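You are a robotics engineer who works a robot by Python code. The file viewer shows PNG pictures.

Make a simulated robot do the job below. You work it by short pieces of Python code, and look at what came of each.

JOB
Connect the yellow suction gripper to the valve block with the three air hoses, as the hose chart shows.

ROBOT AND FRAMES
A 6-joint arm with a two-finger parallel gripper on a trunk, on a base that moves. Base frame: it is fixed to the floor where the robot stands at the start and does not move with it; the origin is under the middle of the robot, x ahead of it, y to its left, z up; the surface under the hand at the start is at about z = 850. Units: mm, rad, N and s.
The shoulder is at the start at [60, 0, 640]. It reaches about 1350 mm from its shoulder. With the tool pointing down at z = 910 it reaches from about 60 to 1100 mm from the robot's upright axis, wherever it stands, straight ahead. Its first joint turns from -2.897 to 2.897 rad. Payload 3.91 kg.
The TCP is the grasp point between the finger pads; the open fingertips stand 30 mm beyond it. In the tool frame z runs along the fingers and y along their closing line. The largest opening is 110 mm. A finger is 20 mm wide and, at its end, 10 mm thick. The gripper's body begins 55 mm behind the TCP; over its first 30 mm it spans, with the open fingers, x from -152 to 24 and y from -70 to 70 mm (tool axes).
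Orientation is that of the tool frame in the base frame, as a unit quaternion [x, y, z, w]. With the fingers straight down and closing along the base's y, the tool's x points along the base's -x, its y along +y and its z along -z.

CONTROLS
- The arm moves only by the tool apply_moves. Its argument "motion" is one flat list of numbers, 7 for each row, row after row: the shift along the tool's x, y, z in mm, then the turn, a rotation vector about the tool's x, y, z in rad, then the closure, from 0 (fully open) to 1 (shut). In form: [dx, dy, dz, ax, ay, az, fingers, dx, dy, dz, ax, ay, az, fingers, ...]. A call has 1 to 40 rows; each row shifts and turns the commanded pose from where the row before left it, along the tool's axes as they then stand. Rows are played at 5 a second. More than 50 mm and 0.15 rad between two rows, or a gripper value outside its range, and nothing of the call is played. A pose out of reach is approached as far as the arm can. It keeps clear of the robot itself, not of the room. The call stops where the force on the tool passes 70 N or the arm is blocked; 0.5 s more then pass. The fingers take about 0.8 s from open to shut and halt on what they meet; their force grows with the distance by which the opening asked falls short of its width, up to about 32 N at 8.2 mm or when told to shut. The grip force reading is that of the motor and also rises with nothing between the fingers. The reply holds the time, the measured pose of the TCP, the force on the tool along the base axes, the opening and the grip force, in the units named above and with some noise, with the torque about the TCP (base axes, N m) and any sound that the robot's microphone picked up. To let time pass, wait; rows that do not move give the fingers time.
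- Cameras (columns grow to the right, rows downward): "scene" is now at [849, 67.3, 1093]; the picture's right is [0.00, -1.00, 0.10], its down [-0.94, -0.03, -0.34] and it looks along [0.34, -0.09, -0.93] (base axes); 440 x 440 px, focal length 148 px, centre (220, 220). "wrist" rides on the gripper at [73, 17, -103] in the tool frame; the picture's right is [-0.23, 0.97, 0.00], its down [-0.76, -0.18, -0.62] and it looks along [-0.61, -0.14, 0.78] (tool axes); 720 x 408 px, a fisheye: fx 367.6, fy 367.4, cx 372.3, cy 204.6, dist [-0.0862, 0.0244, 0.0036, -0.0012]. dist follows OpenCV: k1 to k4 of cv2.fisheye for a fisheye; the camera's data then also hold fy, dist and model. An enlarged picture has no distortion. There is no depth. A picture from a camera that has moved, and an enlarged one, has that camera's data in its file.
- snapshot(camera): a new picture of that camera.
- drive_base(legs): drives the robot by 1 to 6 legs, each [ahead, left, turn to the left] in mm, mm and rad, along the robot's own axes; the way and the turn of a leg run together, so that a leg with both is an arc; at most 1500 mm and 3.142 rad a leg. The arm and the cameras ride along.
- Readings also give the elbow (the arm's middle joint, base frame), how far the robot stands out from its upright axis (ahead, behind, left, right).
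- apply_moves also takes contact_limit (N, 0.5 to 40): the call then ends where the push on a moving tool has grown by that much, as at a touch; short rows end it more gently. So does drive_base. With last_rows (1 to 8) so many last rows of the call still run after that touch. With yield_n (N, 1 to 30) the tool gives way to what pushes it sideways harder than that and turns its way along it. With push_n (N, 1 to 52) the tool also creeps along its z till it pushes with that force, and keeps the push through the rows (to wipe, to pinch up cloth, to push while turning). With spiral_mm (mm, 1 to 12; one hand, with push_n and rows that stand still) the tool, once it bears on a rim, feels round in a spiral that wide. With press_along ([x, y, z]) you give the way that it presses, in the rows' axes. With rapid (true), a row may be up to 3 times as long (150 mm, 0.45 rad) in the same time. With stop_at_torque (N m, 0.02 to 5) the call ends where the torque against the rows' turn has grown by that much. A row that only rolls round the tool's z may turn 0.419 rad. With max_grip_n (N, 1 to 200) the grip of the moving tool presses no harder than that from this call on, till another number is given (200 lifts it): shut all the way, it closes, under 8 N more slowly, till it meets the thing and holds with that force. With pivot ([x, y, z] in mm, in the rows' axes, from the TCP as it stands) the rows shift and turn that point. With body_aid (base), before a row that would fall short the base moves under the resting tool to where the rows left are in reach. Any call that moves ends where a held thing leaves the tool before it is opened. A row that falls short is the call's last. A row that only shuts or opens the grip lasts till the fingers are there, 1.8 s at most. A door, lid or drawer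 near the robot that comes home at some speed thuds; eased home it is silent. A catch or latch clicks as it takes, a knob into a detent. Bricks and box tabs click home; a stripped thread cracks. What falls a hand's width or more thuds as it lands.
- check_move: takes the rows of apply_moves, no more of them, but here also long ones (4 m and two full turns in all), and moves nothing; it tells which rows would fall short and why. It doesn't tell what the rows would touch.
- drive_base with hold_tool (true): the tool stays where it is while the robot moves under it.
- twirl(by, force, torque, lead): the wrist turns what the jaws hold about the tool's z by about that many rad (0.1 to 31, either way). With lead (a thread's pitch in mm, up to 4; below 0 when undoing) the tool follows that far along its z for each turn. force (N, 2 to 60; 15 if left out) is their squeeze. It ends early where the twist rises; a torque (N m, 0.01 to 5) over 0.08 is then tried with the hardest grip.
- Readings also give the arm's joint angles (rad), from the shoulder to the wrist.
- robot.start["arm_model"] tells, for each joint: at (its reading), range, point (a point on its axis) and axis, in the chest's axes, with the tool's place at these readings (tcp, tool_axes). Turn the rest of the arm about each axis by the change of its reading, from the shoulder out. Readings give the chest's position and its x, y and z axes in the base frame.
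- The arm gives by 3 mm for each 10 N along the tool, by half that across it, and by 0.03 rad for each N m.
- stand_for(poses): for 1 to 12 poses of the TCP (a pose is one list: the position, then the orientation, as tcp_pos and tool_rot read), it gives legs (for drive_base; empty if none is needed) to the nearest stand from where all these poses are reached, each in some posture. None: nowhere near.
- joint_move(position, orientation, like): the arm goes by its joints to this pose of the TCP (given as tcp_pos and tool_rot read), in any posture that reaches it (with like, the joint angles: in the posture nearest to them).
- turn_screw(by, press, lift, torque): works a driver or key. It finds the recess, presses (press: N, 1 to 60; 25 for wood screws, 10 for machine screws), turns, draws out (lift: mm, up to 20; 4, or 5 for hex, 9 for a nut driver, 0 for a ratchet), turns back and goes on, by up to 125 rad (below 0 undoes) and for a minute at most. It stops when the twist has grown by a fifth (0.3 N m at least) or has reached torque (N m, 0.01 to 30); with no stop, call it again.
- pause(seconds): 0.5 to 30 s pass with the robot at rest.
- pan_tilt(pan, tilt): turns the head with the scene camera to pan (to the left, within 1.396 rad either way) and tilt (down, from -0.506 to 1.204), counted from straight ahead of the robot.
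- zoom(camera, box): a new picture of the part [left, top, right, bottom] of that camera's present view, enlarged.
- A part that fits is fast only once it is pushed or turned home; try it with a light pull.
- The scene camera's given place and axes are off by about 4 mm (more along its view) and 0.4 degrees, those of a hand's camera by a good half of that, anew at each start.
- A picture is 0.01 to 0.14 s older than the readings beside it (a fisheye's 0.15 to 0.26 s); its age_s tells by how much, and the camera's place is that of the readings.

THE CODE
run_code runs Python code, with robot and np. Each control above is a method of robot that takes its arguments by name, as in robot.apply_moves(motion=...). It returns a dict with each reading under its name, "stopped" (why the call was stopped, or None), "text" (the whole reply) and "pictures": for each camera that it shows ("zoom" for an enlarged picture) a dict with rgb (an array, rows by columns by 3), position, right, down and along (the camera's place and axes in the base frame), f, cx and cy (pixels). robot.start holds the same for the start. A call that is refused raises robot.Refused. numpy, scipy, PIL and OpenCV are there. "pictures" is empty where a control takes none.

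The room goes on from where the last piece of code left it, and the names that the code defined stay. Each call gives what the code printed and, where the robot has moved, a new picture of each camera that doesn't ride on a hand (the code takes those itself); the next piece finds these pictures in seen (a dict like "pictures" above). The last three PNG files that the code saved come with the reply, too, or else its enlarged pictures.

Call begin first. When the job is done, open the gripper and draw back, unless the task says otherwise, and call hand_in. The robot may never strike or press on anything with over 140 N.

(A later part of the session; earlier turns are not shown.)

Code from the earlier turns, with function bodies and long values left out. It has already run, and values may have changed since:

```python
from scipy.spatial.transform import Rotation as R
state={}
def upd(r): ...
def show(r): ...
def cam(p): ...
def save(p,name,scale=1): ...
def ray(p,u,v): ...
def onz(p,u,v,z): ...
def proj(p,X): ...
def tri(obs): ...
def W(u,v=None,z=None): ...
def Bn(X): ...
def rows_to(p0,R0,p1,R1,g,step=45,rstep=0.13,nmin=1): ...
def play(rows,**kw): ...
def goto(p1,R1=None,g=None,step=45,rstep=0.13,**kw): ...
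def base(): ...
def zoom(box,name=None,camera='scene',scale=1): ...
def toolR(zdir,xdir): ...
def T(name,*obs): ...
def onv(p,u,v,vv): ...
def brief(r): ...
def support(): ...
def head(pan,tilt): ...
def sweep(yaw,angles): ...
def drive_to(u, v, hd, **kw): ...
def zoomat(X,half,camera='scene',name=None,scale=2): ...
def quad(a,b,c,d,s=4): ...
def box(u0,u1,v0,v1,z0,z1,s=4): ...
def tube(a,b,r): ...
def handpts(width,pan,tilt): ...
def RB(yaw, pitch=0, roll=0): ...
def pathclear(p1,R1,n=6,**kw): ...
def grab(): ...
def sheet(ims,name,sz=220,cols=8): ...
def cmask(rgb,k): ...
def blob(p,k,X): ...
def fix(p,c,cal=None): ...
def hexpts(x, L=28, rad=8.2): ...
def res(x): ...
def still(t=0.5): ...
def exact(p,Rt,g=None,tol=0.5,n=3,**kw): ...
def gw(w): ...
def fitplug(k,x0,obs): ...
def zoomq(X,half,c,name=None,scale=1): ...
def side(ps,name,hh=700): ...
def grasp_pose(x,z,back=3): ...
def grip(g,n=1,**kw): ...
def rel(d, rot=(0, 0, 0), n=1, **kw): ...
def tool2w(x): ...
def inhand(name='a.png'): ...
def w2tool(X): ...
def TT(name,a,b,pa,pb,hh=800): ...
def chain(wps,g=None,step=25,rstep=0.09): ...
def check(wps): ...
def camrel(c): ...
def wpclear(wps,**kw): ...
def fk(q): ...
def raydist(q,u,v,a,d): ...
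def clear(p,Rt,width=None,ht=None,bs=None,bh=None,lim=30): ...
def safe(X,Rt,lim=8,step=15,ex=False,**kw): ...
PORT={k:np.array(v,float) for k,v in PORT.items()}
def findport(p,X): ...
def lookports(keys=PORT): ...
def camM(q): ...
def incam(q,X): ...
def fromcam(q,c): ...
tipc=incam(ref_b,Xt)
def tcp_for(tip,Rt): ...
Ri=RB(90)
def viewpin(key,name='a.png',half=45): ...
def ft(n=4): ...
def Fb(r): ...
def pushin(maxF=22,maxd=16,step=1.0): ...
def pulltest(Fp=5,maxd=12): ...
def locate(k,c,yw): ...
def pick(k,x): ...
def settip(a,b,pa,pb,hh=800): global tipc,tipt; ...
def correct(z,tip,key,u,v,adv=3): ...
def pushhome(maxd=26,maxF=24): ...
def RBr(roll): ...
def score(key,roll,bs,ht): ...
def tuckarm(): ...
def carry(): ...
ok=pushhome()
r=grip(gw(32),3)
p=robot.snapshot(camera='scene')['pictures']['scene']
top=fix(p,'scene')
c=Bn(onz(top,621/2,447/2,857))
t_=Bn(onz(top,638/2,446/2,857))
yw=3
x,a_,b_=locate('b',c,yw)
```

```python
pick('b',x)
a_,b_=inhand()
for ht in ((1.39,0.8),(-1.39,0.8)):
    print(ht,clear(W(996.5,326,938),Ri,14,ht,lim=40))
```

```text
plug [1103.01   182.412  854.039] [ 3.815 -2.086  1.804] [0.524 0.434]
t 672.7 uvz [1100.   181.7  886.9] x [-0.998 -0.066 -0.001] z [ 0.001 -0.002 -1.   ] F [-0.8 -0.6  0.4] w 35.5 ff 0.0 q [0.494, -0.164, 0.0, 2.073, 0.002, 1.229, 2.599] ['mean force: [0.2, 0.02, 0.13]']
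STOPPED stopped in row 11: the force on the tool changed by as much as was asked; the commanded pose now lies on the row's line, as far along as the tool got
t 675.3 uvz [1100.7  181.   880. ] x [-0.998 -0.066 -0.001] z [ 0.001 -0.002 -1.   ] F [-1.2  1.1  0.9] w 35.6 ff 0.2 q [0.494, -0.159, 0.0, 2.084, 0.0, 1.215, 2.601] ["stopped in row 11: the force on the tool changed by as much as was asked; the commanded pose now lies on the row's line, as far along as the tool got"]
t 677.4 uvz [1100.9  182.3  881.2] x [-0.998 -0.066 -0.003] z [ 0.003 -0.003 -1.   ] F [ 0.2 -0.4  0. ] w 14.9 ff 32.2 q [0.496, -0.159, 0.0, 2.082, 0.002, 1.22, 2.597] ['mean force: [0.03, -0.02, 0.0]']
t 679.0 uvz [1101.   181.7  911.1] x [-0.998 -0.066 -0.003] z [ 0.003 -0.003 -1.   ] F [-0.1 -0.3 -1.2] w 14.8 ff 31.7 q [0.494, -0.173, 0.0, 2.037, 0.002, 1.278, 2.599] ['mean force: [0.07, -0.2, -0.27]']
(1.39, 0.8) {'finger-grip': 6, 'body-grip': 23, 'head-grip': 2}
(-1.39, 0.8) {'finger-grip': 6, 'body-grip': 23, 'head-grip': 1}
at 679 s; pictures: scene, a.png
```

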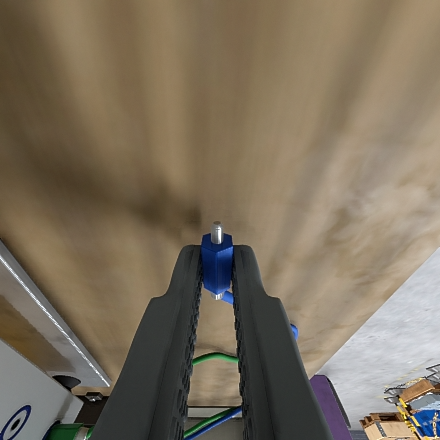

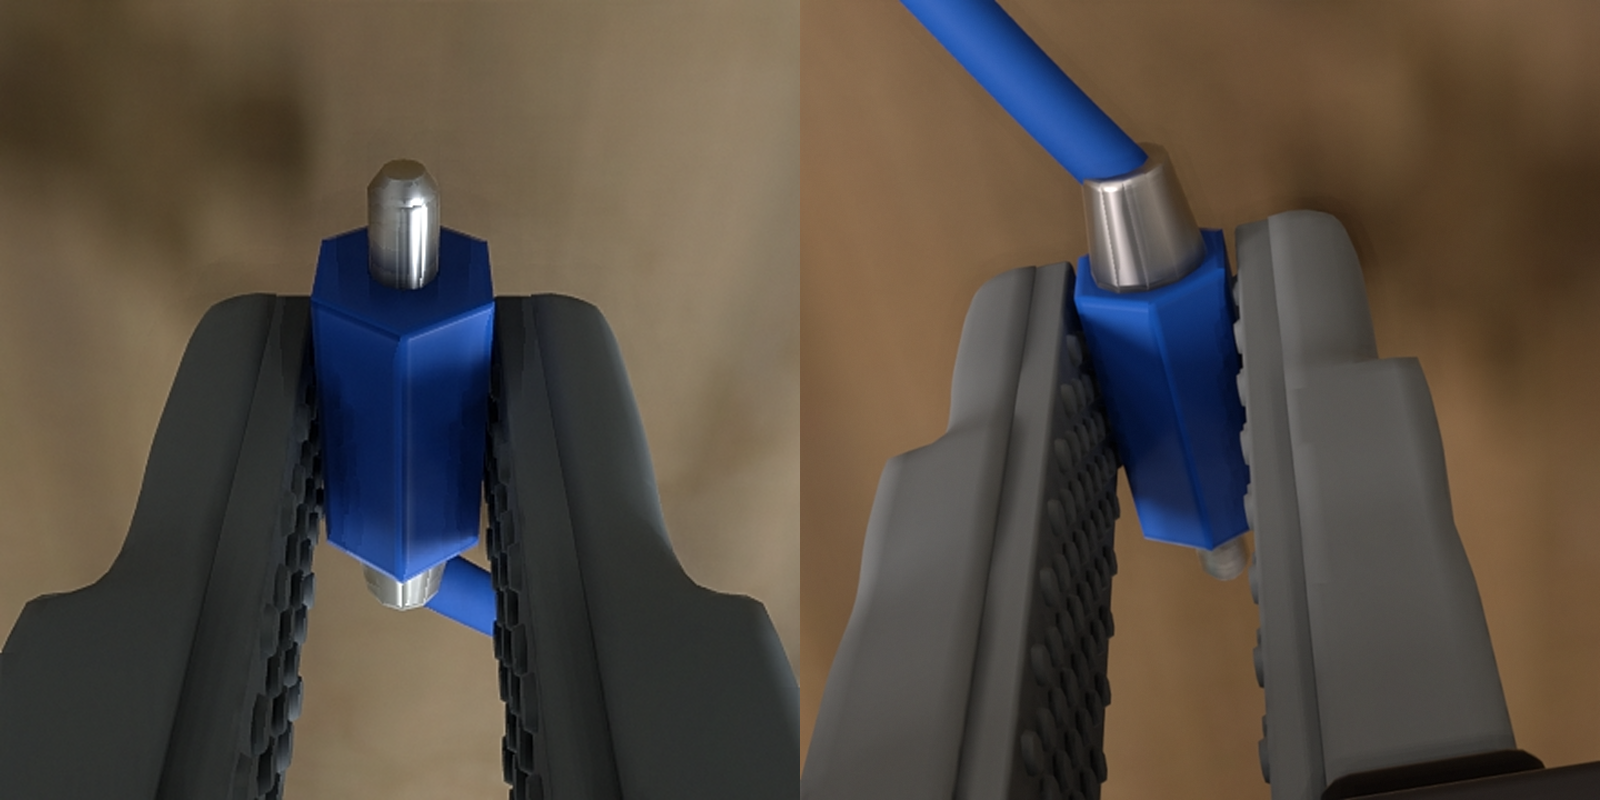

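```python
def handpts(width,pan,tilt):
    w=width/2
    P={'finger':np.vstack([box(-10,10,w,w+11,0,30,5),box(-10,10,-w-11,-w,0,30,5),box(-12,12,w,w+16,-55,0,5),box(-12,12,-w-16,-w,-55,0,5)]),
       'body':np.vstack([box(-24,24,-70,70,-85,-55,6),box(-35,35,-60,60,-150,-85,6),box(35,96,-8,42,-130,-92,6),box(-98,-35,-35,35,-150,-105,6)])}
    hb=box(-40,-8,-34,34,20,84,6)
    hb=R.from_rotvec([0,tilt,0]).apply(hb); hb=R.from_rotvec([-pan,0,0]).apply(hb)+[-85,0,-129]
    P['head']=hb; return P
settip(a_,b_,(404,168),(1223,572)); tipt=np.array([-26.3,0,23.5])
print(clear(W(996.5,326,938),Ri,14,(1.39,0.8),lim=40))
head(0,0);head(1.39,0);head(1.39,0.8)
safe((1070,200,950),RB(60)); safe((1010,270,945),Ri)
r=safe(tcp_for(PORT['REAR']+[0,-9,0],Ri),Ri,step=5,contact_limit=5)
if not r['stopped']: safe(tcp_for(PORT['REAR']+[0,-6,0],Ri),Ri,ex=True)
z,tip=viewpin('REAR')
```

```text
tip [-26.746  -1.828  25.251] [  4.88    1.332 165.109] [0.68, 0.68]
{'finger-grip': 6, 'body-grip': 20, 'head-grip': 20}
t 687.2 uvz [1070.7  200.1  949.7] x [-0.502 -0.865 -0.001] z [-0.006  0.005 -1.   ] F [ 0.1 -0.3  0.5] w 14.8 ff 31.9 q [0.499, -0.127, 0.0, 1.923, -0.002, 1.335, 1.616] 
t 689.2 uvz [1009.3  269.7  946.2] x [ 0.005 -1.     0.002] z [-0.001 -0.002 -1.   ] F [-0.9  0.7 -0.5] w 14.9 ff 32.2 q [0.555, 0.021, 0.0, 1.777, 0.005, 1.342, 1.03] 
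{'finger-grip': 23, 'body-grip': 29}
t 691.5 uvz [997.  309.2 935.7] x [ 0.002 -1.    -0.004] z [-0.     0.004 -1.   ] F [ 0.1 -0.2 -0.4] w 14.8 ff 32.2 q [0.597, 0.075, 0.0, 1.733, -0.002, 1.328, 0.991] 
{'finger-grip': 20, 'body-grip': 27}
t 694.6 uvz [996.6 311.8 937.2] x [ 0.002 -1.    -0.001] z [ 0.003  0.001 -1.   ] F [-0.6 -0.7 -0.4] w 14.8 ff 31.7 q [0.6, 0.079, 0.0, 1.73, -0.002, 1.333, 0.988] ['mean force: [0.03, -0.05, -0.33]']
tip [998.433 338.917 911.363]
at 695 s; pictures: scene, a.png
```

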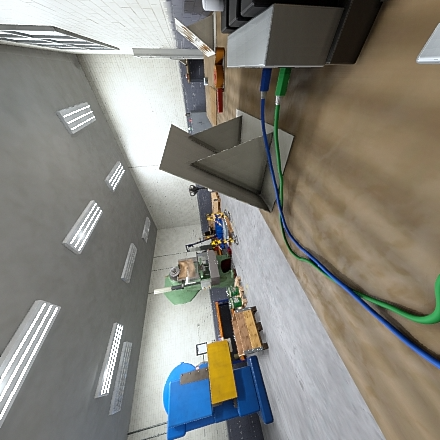

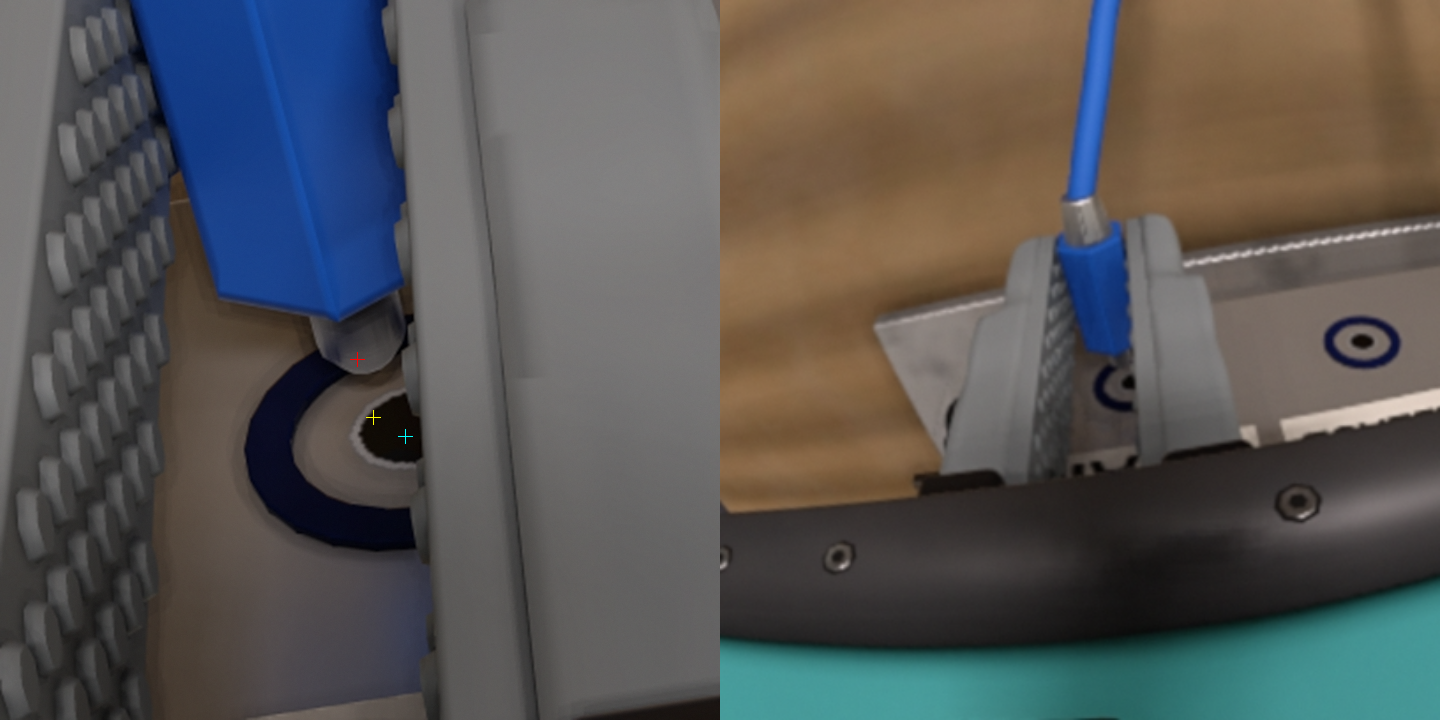

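```python
tipc=tipc*162/tipc[2]; tip=Bn(fromcam(z,tipc)); print(tip)
z,tip=correct(z,tip,'REAR',410,427,adv=3)
```

```text
[998.1   336.991 913.782]
offset [-1.948  6.709 -0.892]
t 695.9 uvz [994.8 314.5 935.4] x [ 0.002 -1.    -0.001] z [ 0.003  0.001 -1.   ] F [ 0.6  0.7 -1. ] w 14.8 ff 32.2 q [0.602, 0.084, 0.0, 1.723, -0.002, 1.335, 0.986] 
tip [996.447 340.612 912.525]
at 696 s; pictures: scene, a.png
```

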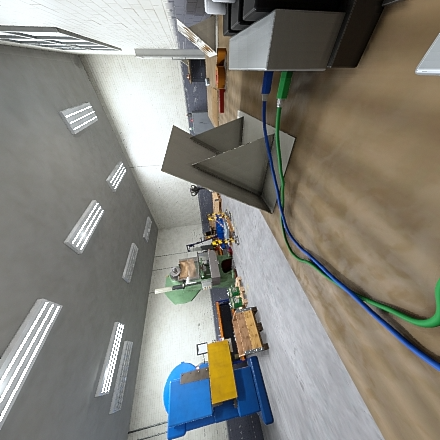

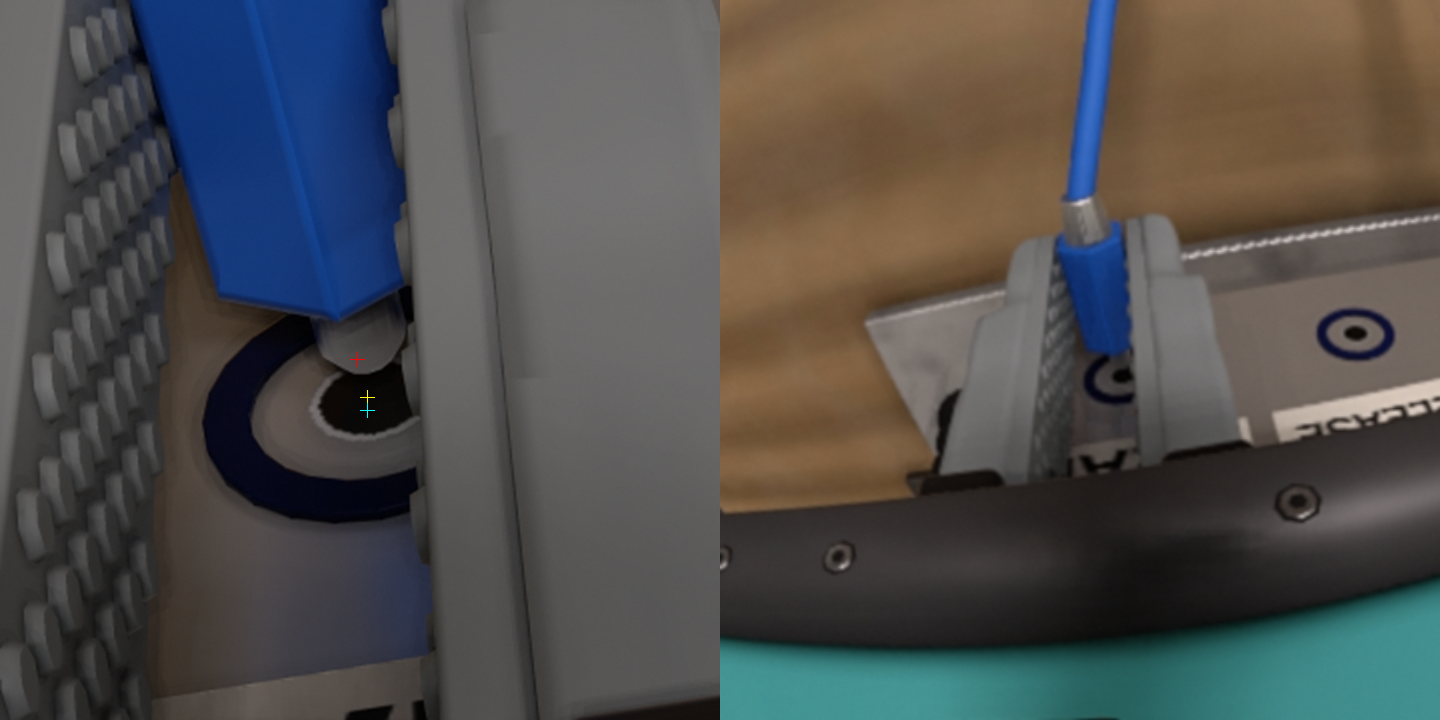

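```python
rel([0,0,0.6])
ok=pushhome(); print(ok)
if ok: print(pulltest(4.5,14))
z,tip=viewpin('REAR')
```

```text
1 [995.5 317.5 938.7] [-0.3 -1.4  1.6] []
2 [995.  318.4 937.8] [-0.6 -1.4  1. ] []
3 [994.9 318.9 937.8] [-0.  -2.9  2.1] []
4 [995.3 318.3 939.1] [ 0.3 -4.5 -0.4] []
5 [995.3 318.6 939.1] [ 0.2 -5.8  1.7] []
6 [995.3 320.8 938.2] [ 0.5 -7.4 -0.6] []
7 [995.3 321.3 938.1] [ 0.7 -9.   1.7] []
8 [994.9 321.9 938.7] [  1.4 -10.   -0.5] []
9 [994.9 322.4 938.7] [  0.9 -11.5   1.3] []
10 [996.1 324.7 938.9] [  1.1 -10.   -0.3] []
11 [996.1 324.7 938.9] [  1.1 -10.   -0.7] []
12 [995.3 324.5 938.8] [  0.6 -10.1   1.9] ['heard: snap']
13 [995.7 327.3 938.3] [  1.4 -10.8  -0.7] []
14 [995.8 327.4 938.4] [ -1.4 -13.5  -0.9] []
15 [995.8 327.4 938.4] [  0.3 -17.6  -1.1] []
True
pull 1 [995.9 327.3 938.4] [ -3.  -14.1   1.3] []
pull 2 [995.7 327.3 938.3] [  0.1 -11.6  -0.5] []
pull 3 [995.7 327.2 938.3] [ 1.2 -7.7  1.5] []
pull 4 [995.7 327.2 938.3] [ 2.2 -4.5  0. ] []
pull 5 [995.8 327.  938.2] [-2.7  0.1 -0.5] []
pull 6 [995.8 327.  938.1] [-1.1  3.6 -0.8] []
pull 7 [995.8 326.8 938. ] [-0.4  7.7 -0.5] []
True
tip [996.112 352.602 914.622]
at 719 s; pictures: scene, a.png
```

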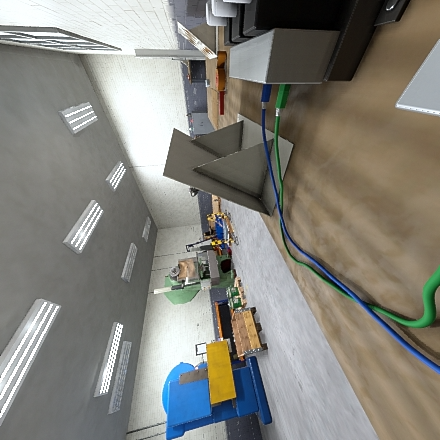

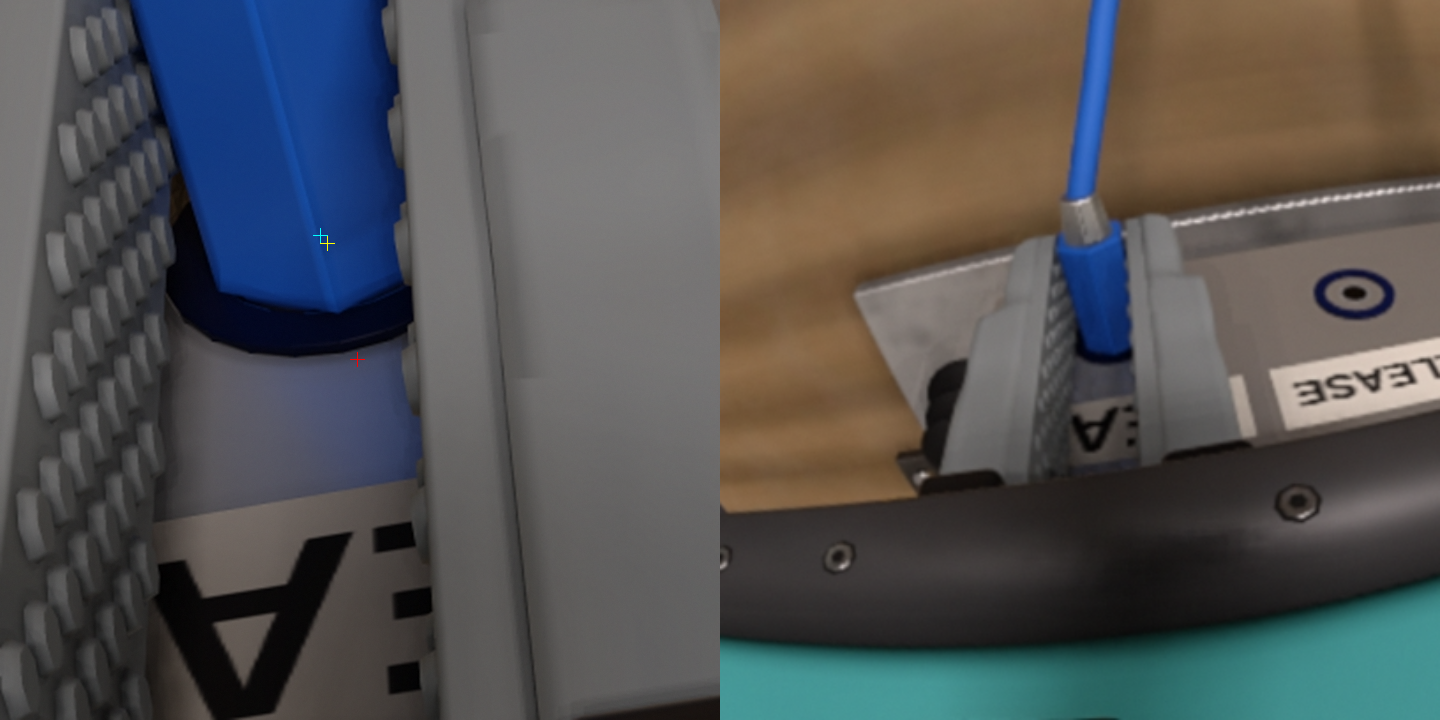

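```python
r=rel([0,2,0]); r=grip(gw(32),3); brief(r)
safe((996,320,975),Ri); safe((970,230,1080),Ri); head(1.39,0); head(0,0)
safe((900,90,1200),Ri); still()
p=robot.snapshot(camera='scene')['pictures']['scene']; save(p,'a.png',2)
safe((1050,30,1250),RB(150),step=30); tuckarm()
drive_to(1620,-640,np.pi/2)
drive_to(20,-640,np.pi/2)
r=drive_to(20,-380,None); brief(r)
safe((120,330,1150),RB(90),step=30); still()
p=robot.snapshot(camera='scene')['pictures']['scene']; save(p,'b.png',2); top=fix(p,'scene')
```

```text
t 720.0 uvz [995.8 327.  938.6] x [ 0.002 -1.    -0.001] z [-0.002  0.001 -1.   ] F [ 0.6  0.1 -0.7] w 31.5 ff 0.0 q [0.618, 0.091, 0.0, 1.71, 0.002, 1.335, 0.969] ['mean force: [0.49, 0.55, -0.24]']
{'finger-grip': 6, 'body-grip': 20, 'head-grip': 22}
t 721.1 uvz [995.9 319.3 975.4] x [ 0.002 -1.    -0.001] z [-0.002  0.001 -1.   ] F [-0.1 -0.3  1.5] w 31.5 ff 0.1 q [0.609, 0.077, 0.0, 1.66, 0.0, 1.398, 0.977] 
{'finger-grip': 26}
t 724.1 uvz [ 969.1  230.2 1080.5] x [ 0.002 -1.    -0.001] z [-0.002  0.001 -1.   ] F [ 0.3 -0.2  0.4] w 31.5 ff 0.0 q [0.466, 0.042, 0.0, 1.508, 0.0, 1.587, 1.121] 
t 730.9 uvz [ 901.3   89.  1200.9] x [ 0.002 -1.    -0.001] z [-0.002  0.001 -1.   ] F [-0.7 -1.1  0.2] w 31.5 ff 0.1 q [0.22, 0.126, 0.0, 1.183, -0.002, 1.827, 1.368] 
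t 734.9 uvz [1047.5   29.1 1250.4] x [ 0.862 -0.508  0.005] z [ 0.006  0.    -1.   ] F [ 0.4  0.2 -0.5] w 31.5 ff 0.1 q [0.159, -0.106, 0.0, 1.342, -0.002, 1.909, 0.389] 
t 737.6 uvz [1192.8  -40.  1250.9] x [1.    0.018 0.001] z [ 0.001  0.003 -1.   ] F [1.3 0.5 0.3] w 31.5 ff 0.1 q [0.014, -0.342, 0.0, 1.539, -0.002, 1.948, -0.016] 
base [1620.6 -641.3] 90.5 None
base [  19.6 -641.1] 90.2 None
base [  19.7 -378. ] 90.1 None
t 755.3 uvz [  27.6   17.7 1250.6] x [ 0.    -1.     0.005] z [ 0.002 -0.005 -1.   ] F [-0.1  0.2  0.2] w 31.5 ff 0.0 q [0.016, -0.344, 0.0, 1.539, -0.002, 1.948, -0.017] 
t 758.6 uvz [ 119.3  331.  1151. ] x [ 0.002 -1.     0.   ] z [ 0.  0. -1.] F [ 0.5 -0.3 -1.1] w 31.5 ff 0.1 q [0.152, 0.126, 0.0, 1.278, 0.0, 1.731, -0.152]
at 759 s; pictures: scene, a.png, b.png
```

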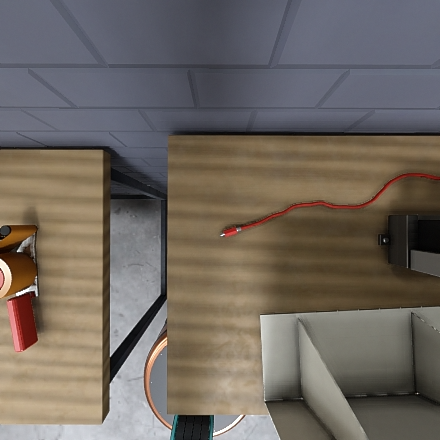

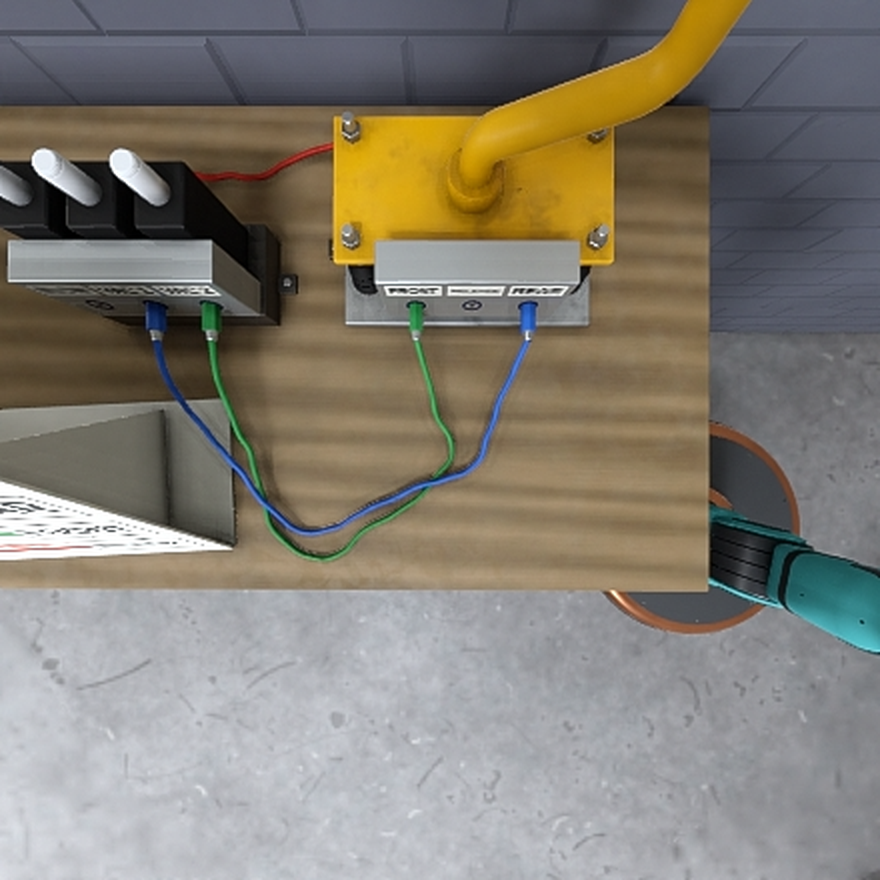

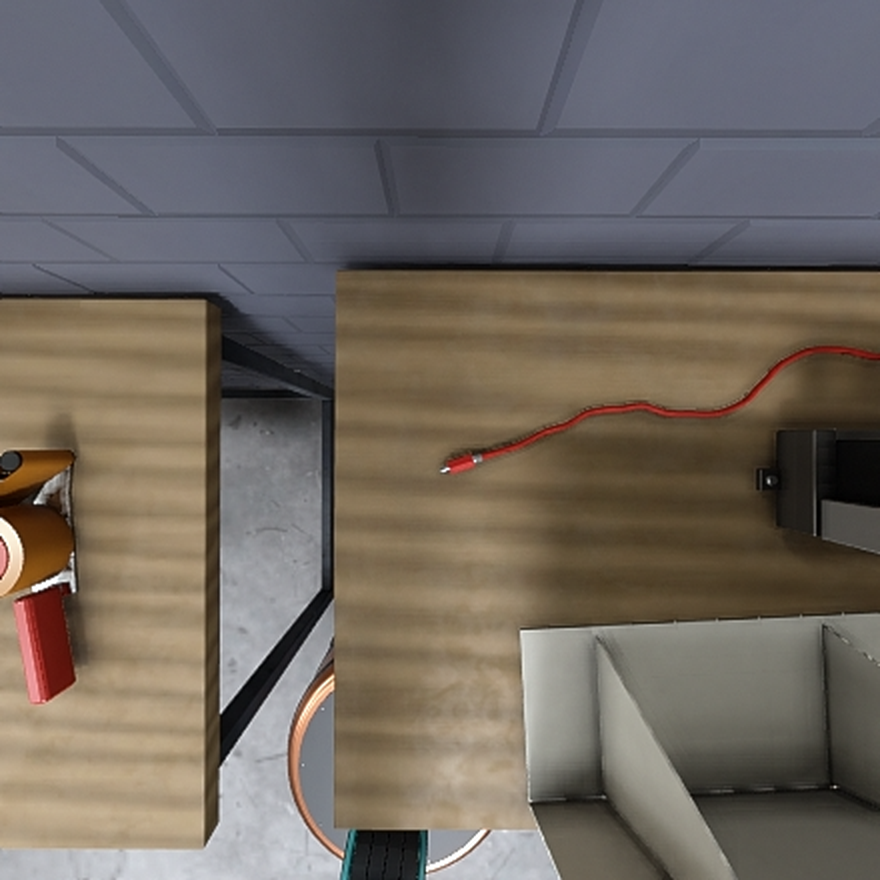

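```python
c=Bn(onz(top,460/2,464/2,857)); print(c)
safe((130,400,1080),RB(150),step=30); head(0,0.5)
safe((c[0],c[1],950),RB(200),step=25,g=gw(45))
x,a_,b_=locate('r',c,200)
pick('r',x)
a_,b_=inhand()
```

```text
[141.825 414.678 857.   ]
t 762.6 uvz [ 129.7  400.4 1079.8] x [ 0.864 -0.503 -0.   ] z [-0.002 -0.002 -1.   ] F [-0.2  0.4  0.4] w 31.5 ff 0.1 q [0.152, 0.23, 0.0, 1.274, 0.002, 1.635, -1.194] 
t 767.1 uvz [142.8 416.6 949.2] x [0.939 0.344 0.003] z [ 0.     0.007 -1.   ] F [-0.3 -0.9  0.1] w 44.5 ff 0.1 q [0.164, 0.25, 0.0, 1.485, 0.0, 1.395, -2.086] 
plug [142.442 415.835 856.418] [199.319  -0.253   2.211] [0.657 0.542]
plug [142.238 415.432 856.888] [198.732   2.836   2.088] [0.441 0.358]
t 775.9 uvz [146.6 417.8 886.3] x [ 0.947  0.321 -0.002] z [-0.003  0.001 -1.   ] F [-0.2  0.7 -0.3] w 35.3 ff 0.1 q [0.171, 0.271, 0.0, 1.574, 0.002, 1.292, -2.065] 
STOPPED stopped in row 9: the force on the tool changed by as much as was asked; the commanded pose now lies on the row's line, as far along as the tool got
t 778.2 uvz [146.7 416.5 880.3] x [ 0.947  0.321 -0.   ] z [-0.001  0.002 -1.   ] F [-0.1  1.1  1.3] w 35.3 ff 0.0 q [0.171, 0.271, 0.0, 1.585, 0.002, 1.279, -2.065] ["stopped in row 9: the force on the tool changed by as much as was asked; the commanded pose now lies on the row's line, as far along as the tool got"]
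t 780.4 uvz [147.6 416.  881.5] x [0.948 0.319 0.006] z [ 0.006  0.001 -1.   ] F [0.3 0.1 1.1] w 14.6 ff 32.0 q [0.169, 0.269, 0.0, 1.585, -0.005, 1.279, -2.061] ['mean force: [0.31, 0.03, -0.2]']
t 782.0 uvz [146.2 414.9 912. ] x [0.948 0.319 0.006] z [ 0.006  0.001 -1.   ] F [ 0.9  0.6 -0.1] w 14.6 ff 32.1 q [0.168, 0.262, 0.0, 1.541, -0.005, 1.332, -2.059] ['mean force: [0.66, -0.01, -0.04]']
at 782 s; pictures: scene, a.png
```

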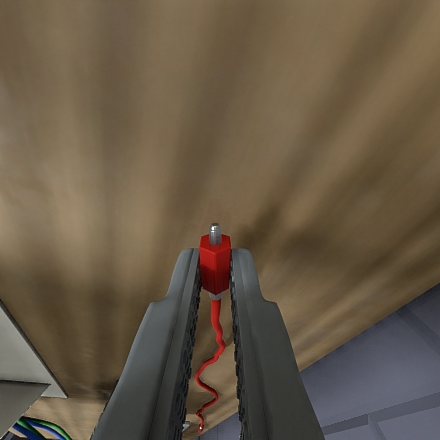

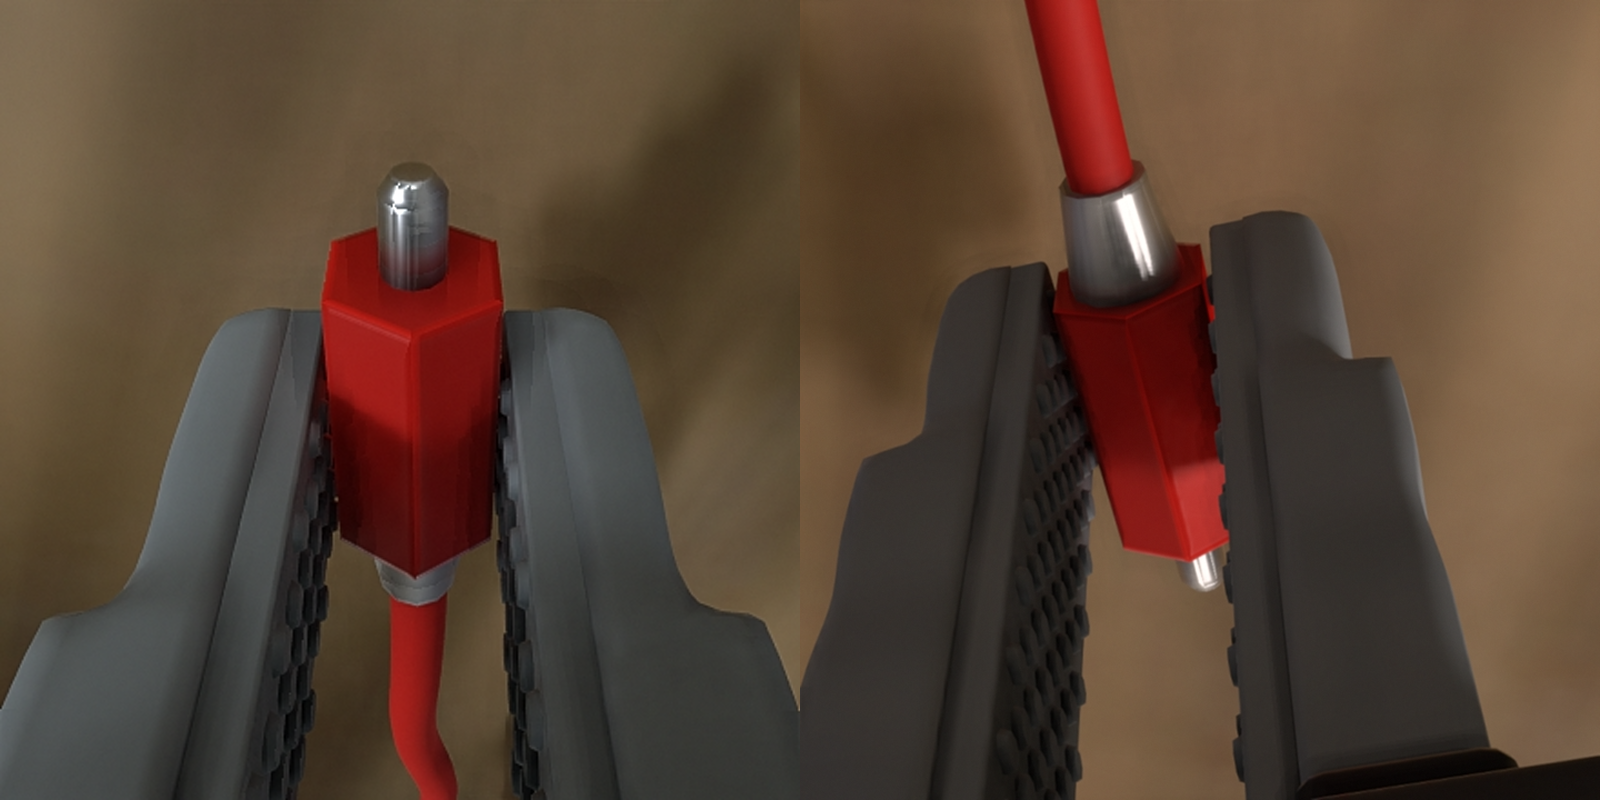

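```python
settip(a_,b_,(412,171),(1205,582)); tipc=tipc*163/tipc[2]; tipt=np.array([-27.5,0,23.5])
safe((120,500,1000),RB(185)); 
head(0,0.2);head(1.0,0.2);head(1.0,0.8)
lift=[(W(110,510,1100),RB(175,5)),(W(150,490,1230),RB(160,25)),(W(240,475,1380),RB(130,55)),(W(260,460,1530),RB(95,85)),(W(200,350,1680),RB(85,100))]
print(check(lift),wpclear(lift))
ims=[]
for wp in lift:
    r=play(chain([wp],step=15,rstep=0.06)); brief(r); still(1)
    ims.append(robot.snapshot(camera='scene')['pictures']['scene'])
side(ims[1:],'a.png',450)
```

```text
tip [-26.702  -3.314  24.283] [  5.568   2.399 162.107] [0.99, 0.99]
t 784.6 uvz [118.6 500.9 999.6] x [0.996 0.092 0.   ] z [ 0.  0. -1.] F [ 0.6 -0.8 -0.4] w 14.6 ff 32.2 q [0.12, 0.4, 0.0, 1.18, 0.0, 1.559, -1.782] 
every row is in reach [{}, {}, {}, {}, {}]
t 790.9 uvz [ 110.8  510.8 1100.5] x [ 0.991 -0.092 -0.093] z [-0.093  0.003 -0.996] F [ 0.2  0.1 -0.3] w 14.6 ff 31.6 q [0.133, 0.459, 0.0, 0.902, 0.094, 1.784, -1.59] 
t 794.4 uvz [ 150.8  489.4 1229.8] x [ 0.853 -0.307 -0.423] z [-0.395  0.151 -0.906] F [ 0.6 -0.1  0.1] w 14.6 ff 32.3 q [0.265, 0.508, 0.0, 0.604, 0.468, 1.939, -1.299] 
t 799.4 uvz [ 238.6  473.1 1381.9] x [ 0.372 -0.437 -0.819] z [-0.527  0.627 -0.573] F [ 0.3 -0.  -1.2] w 14.6 ff 31.9 q [0.459, 0.49, 0.0, 0.443, 0.85, 1.644, -0.836] 
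t 804.1 uvz [ 259.2  462.9 1529.8] x [ 0.007 -0.089 -0.996] z [-0.086  0.992 -0.089] F [ 0.1  0.6 -0.2] w 14.6 ff 31.9 q [0.419, 0.276, 0.0, 0.681, 0.698, 0.845, -0.557] 
t 808.8 uvz [ 199.6  347.4 1680.2] x [ 0.012  0.175 -0.984] z [0.087 0.981 0.175] F [ 0.7  0.2 -0.8] w 14.6 ff 32.0 q [0.333, 0.173, 0.0, 0.581, 0.391, 0.672, -0.265]
at 810 s; pictures: scene, a.png
```

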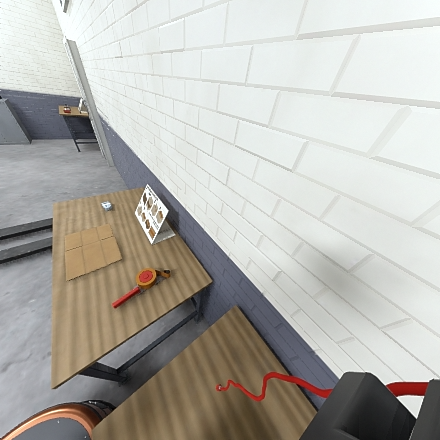

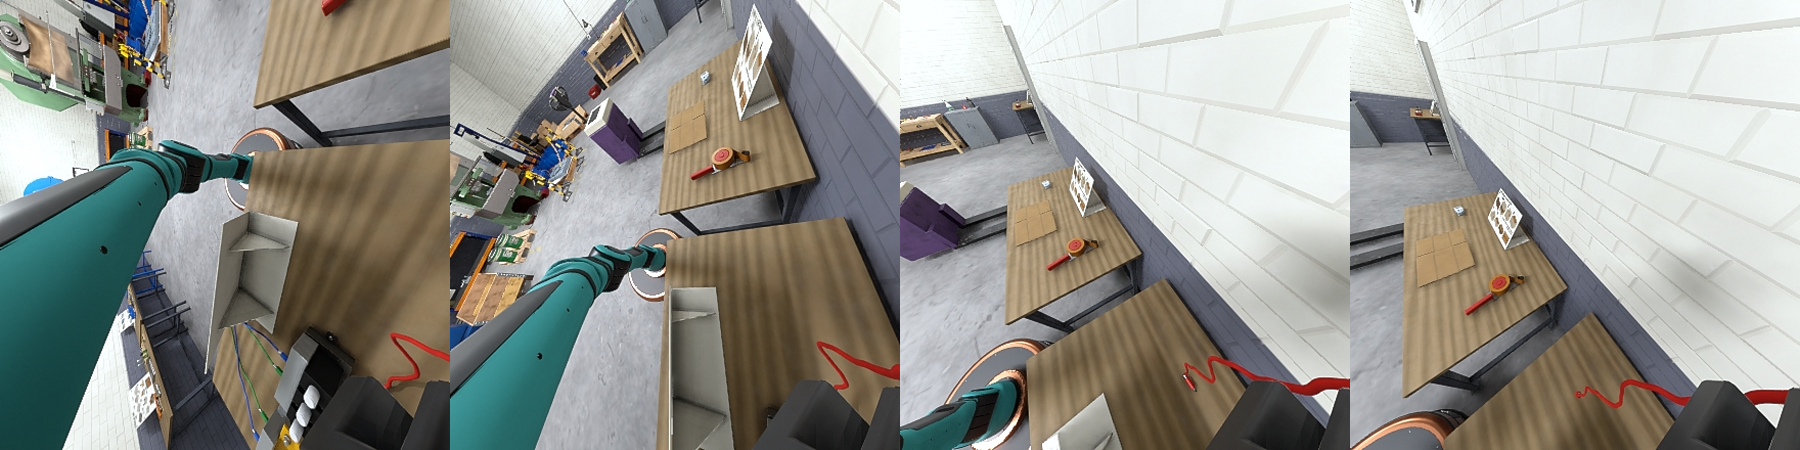

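```python
r=play(chain([(W(60,320,1690),RB(90,100)),(W(20,110,1700),RB(90,95))],step=15)); brief(r)
head(1.0,0);head(0,0);head(-1.2,0);head(-1.2,0.8)
carry()
save(robot.snapshot(camera='scene')['pictures']['scene'],'a.png',2)
bs=Bn([*base()[:2],0])[:2]
for roll in (6,8,10,12):
    for ht in ((1.39,0.8),(1.39,0.4),(-1.39,0.8)):
        print(roll,ht,score('BLOW',-roll,bs,ht))
```

```text
t 819.5 uvz [  20.9  110.2 1698.8] x [ 0.006  0.088 -0.996] z [0.002 0.996 0.088] F [ 1.  -0.7 -0.4] w 14.6 ff 31.7 q [0.002, -0.222, 0.0, 0.904, 0.0, 0.799, -0.005] 
base [  22.5 -639.4] 89.9 None
base [1644.  -645.3] 180.0 None
t 844.7 uvz [1219.1 -760.8 1700.4] x [-0.084 -0.021 -0.996] z [-0.962 -0.258  0.087] F [-0.7 -0.4 -1.1] w 14.6 ff 31.7 q [-0.375, -0.284, 0.0, 0.942, -0.148, 0.831, 0.089] 
base [1597.4  260.9] 180.0 None
t 850.8 uvz [1175.8  144.4 1699.1] x [-0.081 -0.021 -0.996] z [-0.963 -0.257  0.084] F [-0.1 -0.1  0.3] w 14.6 ff 32.2 q [-0.374, -0.284, 0.0, 0.941, -0.148, 0.833, 0.089] ['mean force: [-0.12, 0.23, -0.46]']
t 852.6 uvz [1177.6  144.6 1700.3] x [-0.084 -0.021 -0.996] z [-0.963 -0.255  0.087] F [ 0.4  0.7 -1.3] w 14.6 ff 31.9 q [-0.499, -0.337, 0.0, 0.97, -0.307, 0.873, 0.178] 
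[1554.478  260.009    0.   ]
6 (1.39, 0.8) {'body-chart': 23, 'body-valve': 18, 'head-valve': 18, 'upper-bench': 14}
6 (1.39, 0.4) {'body-chart': 23, 'body-valve': 18, 'head-valve': 18, 'upper-bench': 14}
6 (-1.39, 0.8) {'body-chart': 23, 'body-valve': 18, 'head-valve': 4, 'upper-bench': 14}
8 (1.39, 0.8) {'body-chart': 23, 'body-valve': 16, 'head-valve': 18, 'upper-bench': 20}
8 (1.39, 0.4) {'body-chart': 23, 'body-valve': 16, 'head-valve': 18, 'upper-bench': 20}
8 (-1.39, 0.8) {'body-chart': 23, 'body-valve': 16, 'head-valve': 3, 'upper-bench': 20}
10 (1.39, 0.8) {'body-chart': 23, 'body-valve': 13, 'head-valve': 19, 'wrist-chart': 40, 'upper-bench': 26}
10 (1.39, 0.4) {'body-chart': 23, 'body-valve': 13, 'head-valve': 19, 'wrist-chart': 40, 'upper-bench': 26}
10 (-1.39, 0.8) {'body-chart': 23, 'body-valve': 13, 'head-valve': 2, 'wrist-chart': 40, 'upper-bench': 26}
12 (1.39, 0.8) {'body-chart': 23, 'body-valve': 10, 'head-valve': 18, 'wrist-chart': 39, 'upper-bench': 31}
12 (1.39, 0.4) {'body-chart': 23, 'body-valve': 10, 'head-valve': 19, 'wrist-chart': 39, 'upper-bench': 31}
12 (-1.39, 0.8) {'body-chart': 23, 'body-valve': 10, 'head-valve': 2, 'wrist-chart': 39, 'upper-bench': 31}
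at 855 s; pictures: scene, a.png
```

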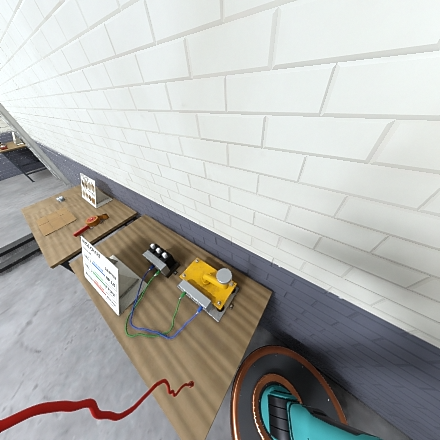

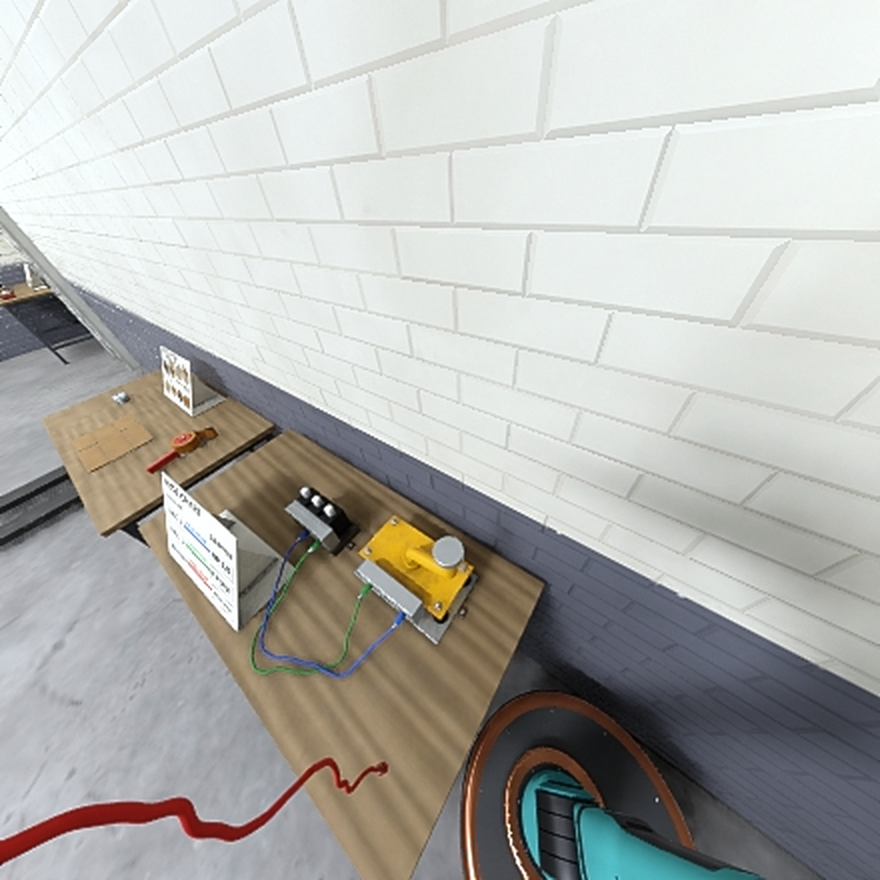

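```python
lay=[(W(1175,180,1620),RB(195,90)),(W(1145,175,1550),RB(195,80)),(W(1035,160,1430),RB(190,60)),(W(910,150,1290),RB(175,35)),(W(810,180,1150),RB(150,12)),(W(770,235,1040),RB(120,0)),(W(730,290,990),RB(95,0,-7))]
print(check(lay)); print(wpclear(lay))
r=play(chain(lay[:5],step=15,rstep=0.06)); brief(r)
pA_=robot.snapshot(camera='scene')['pictures']['scene']
head(-1.2,0);head(0,0);head(1.39,0);head(1.39,0.8)
r=play(chain(lay[5:],step=15,rstep=0.06)); brief(r); still()
pB_=robot.snapshot(camera='scene')['pictures']['scene']
side([pA_,pB_],'a.png',700)
save(robot.snapshot(camera='wrist')['pictures']['wrist'],'b.png',1.5)
pobs={k:[] for k in PORT}; lookports(['BLOW'])
Rb=RB(90,0,-14)
wps=[(W(tcp_for([700,336.5,941],Rb)),Rb),(W(tcp_for([533,336.5,941],Rb)),Rb),(W(tcp_for([533,337,914],Rb)),Rb),(W(tcp_for([533,353,914],Rb)),Rb)]
print(check(wps),wpclear(wps,lim=45))
```

```text
every row is in reach
[{}, {}, {}, {}, {}, {}, {}]
t 870.8 uvz [ 809.5  179.5 1149.2] x [ 0.847 -0.488 -0.211] z [-0.181  0.108 -0.978] F [0.6 0.9 0.4] w 14.6 ff 32.6 q [-0.162, 0.12, 0.0, 1.297, -0.134, 1.557, 0.672] 
t 881.7 uvz [730.9 290.9 988.8] x [ 0.089 -0.996  0.002] z [-0.115 -0.012 -0.993] F [-0.  -0.3  0.6] w 14.6 ff 32.1 q [0.04, 0.241, 0.0, 1.429, 0.017, 1.351, 1.435] 
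   BLOW [530.  343.7 911.9]
every row is in reach [{'finger-valve': 23}, {'finger-valve': 23, 'body-chart': 10, 'body-valve': 36, 'wrist-chart': 36, 'upper-bench': 36}, {'finger-valve': 22, 'body-chart': 17, 'body-valve': 13, 'head-valve': 19, 'wrist-chart': 38, 'upper-bench': 36}, {'finger-valve': 6, 'body-chart': 26, 'body-valve': 7, 'head-valve': 19, 'wrist-chart': 42, 'upper-bench': 36}]
at 883 s; pictures: scene, a.png, b.png
```

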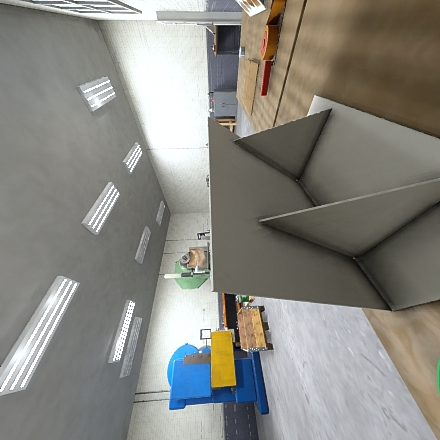

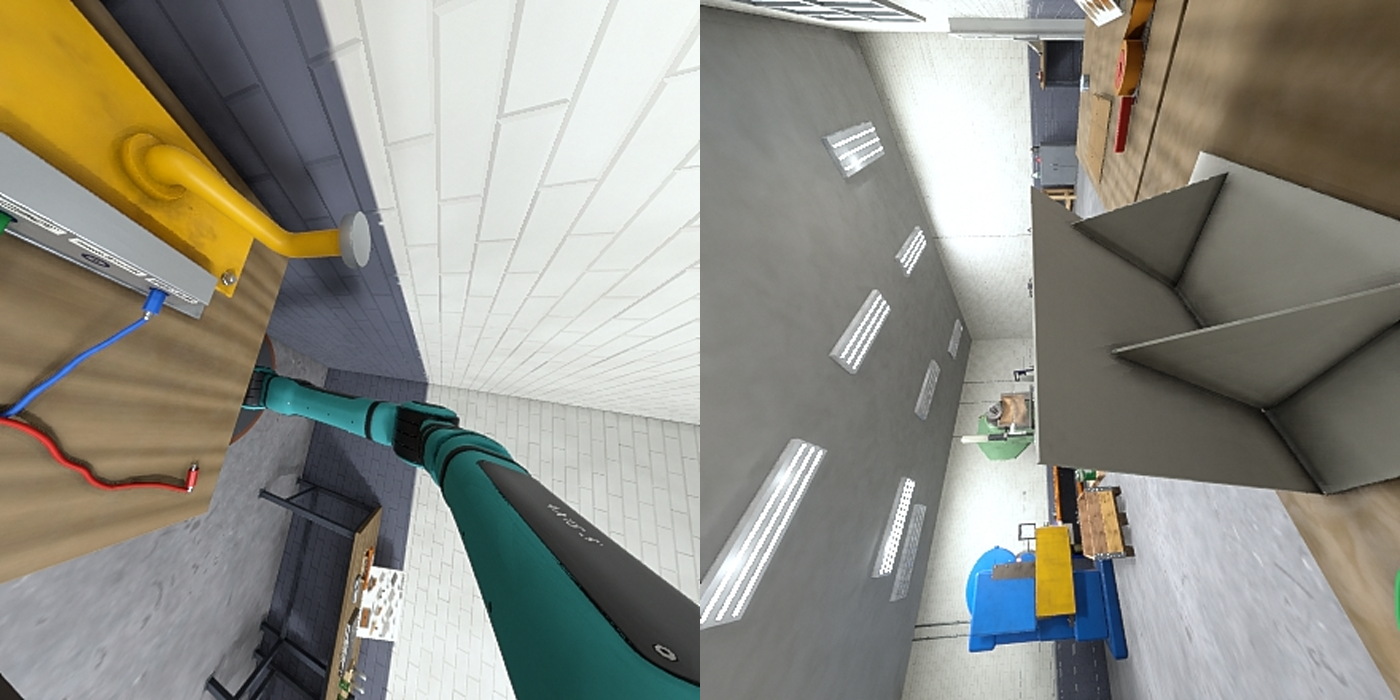

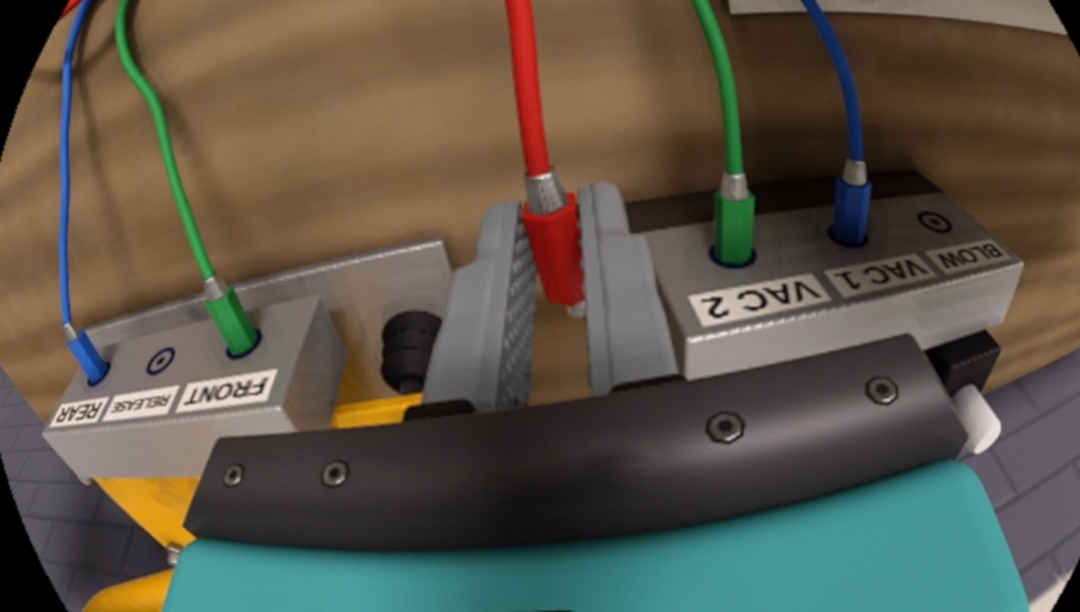

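```python
safe(tcp_for([705,337.5,941],Rb),Rb)
r=safe(tcp_for([600,337.5,940],Rb),Rb,step=8,contact_limit=5); print(Fb(still()))
if not r['stopped']:
    r=safe(tcp_for([533,337.5,940],Rb),Rb,step=4,contact_limit=5); print(Fb(still()))
if not r['stopped']:
    r=safe(tcp_for([533,337,916],Rb),Rb,step=4,contact_limit=5); print(Fb(still()))
if not r['stopped']:
    safe(tcp_for(PORT['BLOW']+[0,-6,0],Rb),Rb,ex=True)
z,tip=viewpin('BLOW')
```

```text
{'finger-valve': 22}
t 884.3 uvz [711.4 310.3 964. ] x [-0.005 -1.     0.001] z [-0.246 -0.    -0.969] F [-0.2  0.7 -0.1] w 14.6 ff 32.3 q [0.063, 0.232, 0.0, 1.496, 0.017, 1.161, 1.504] 
{'finger-valve': 22, 'body-chart': 12}
t 888.9 uvz [605.  309.9 961.8] x [-0.004 -1.     0.001] z [-0.242 -0.    -0.97 ] F [ 0.5  0.7 -0.6] w 14.6 ff 32.2 q [0.056, 0.424, 0.0, 1.223, 0.014, 1.246, 1.513] 
[-0.01   0.122 -0.06 ]
{'finger-valve': 22, 'body-chart': 14}
t 893.4 uvz [539.2 309.1 962.4] x [ 0.004 -1.     0.   ] z [-0.241 -0.001 -0.97 ] F [ 0.1  0.7 -0.4] w 14.6 ff 31.7 q [0.051, 0.56, 0.0, 1.004, 0.014, 1.33, 1.51] 
[ 0.421 -0.366 -0.09 ]
{'finger-valve': 22, 'body-chart': 17, 'body-valve': 14, 'head-valve': 21}
t 895.7 uvz [537.5 311.2 939.2] x [-0.004 -1.     0.002] z [-0.24  -0.001 -0.971] F [0.3 0.3 0.2] w 14.6 ff 32.0 q [0.052, 0.557, 0.0, 1.051, 0.012, 1.286, 1.517] 
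[-0.068 -0.278 -0.01 ]
{'finger-valve': 21, 'body-chart': 23, 'body-valve': 12, 'head-valve': 19}
t 901.0 uvz [538.3 309.1 935.2] x [-0.002 -1.    -0.001] z [-0.245  0.001 -0.97 ] F [-0.8 -0.3 -0.7] w 14.6 ff 32.5 q [0.051, 0.555, 0.0, 1.063, 0.014, 1.271, 1.517] 
tip [534.219 337.395 913.162]
at 902 s; pictures: scene, a.png
```

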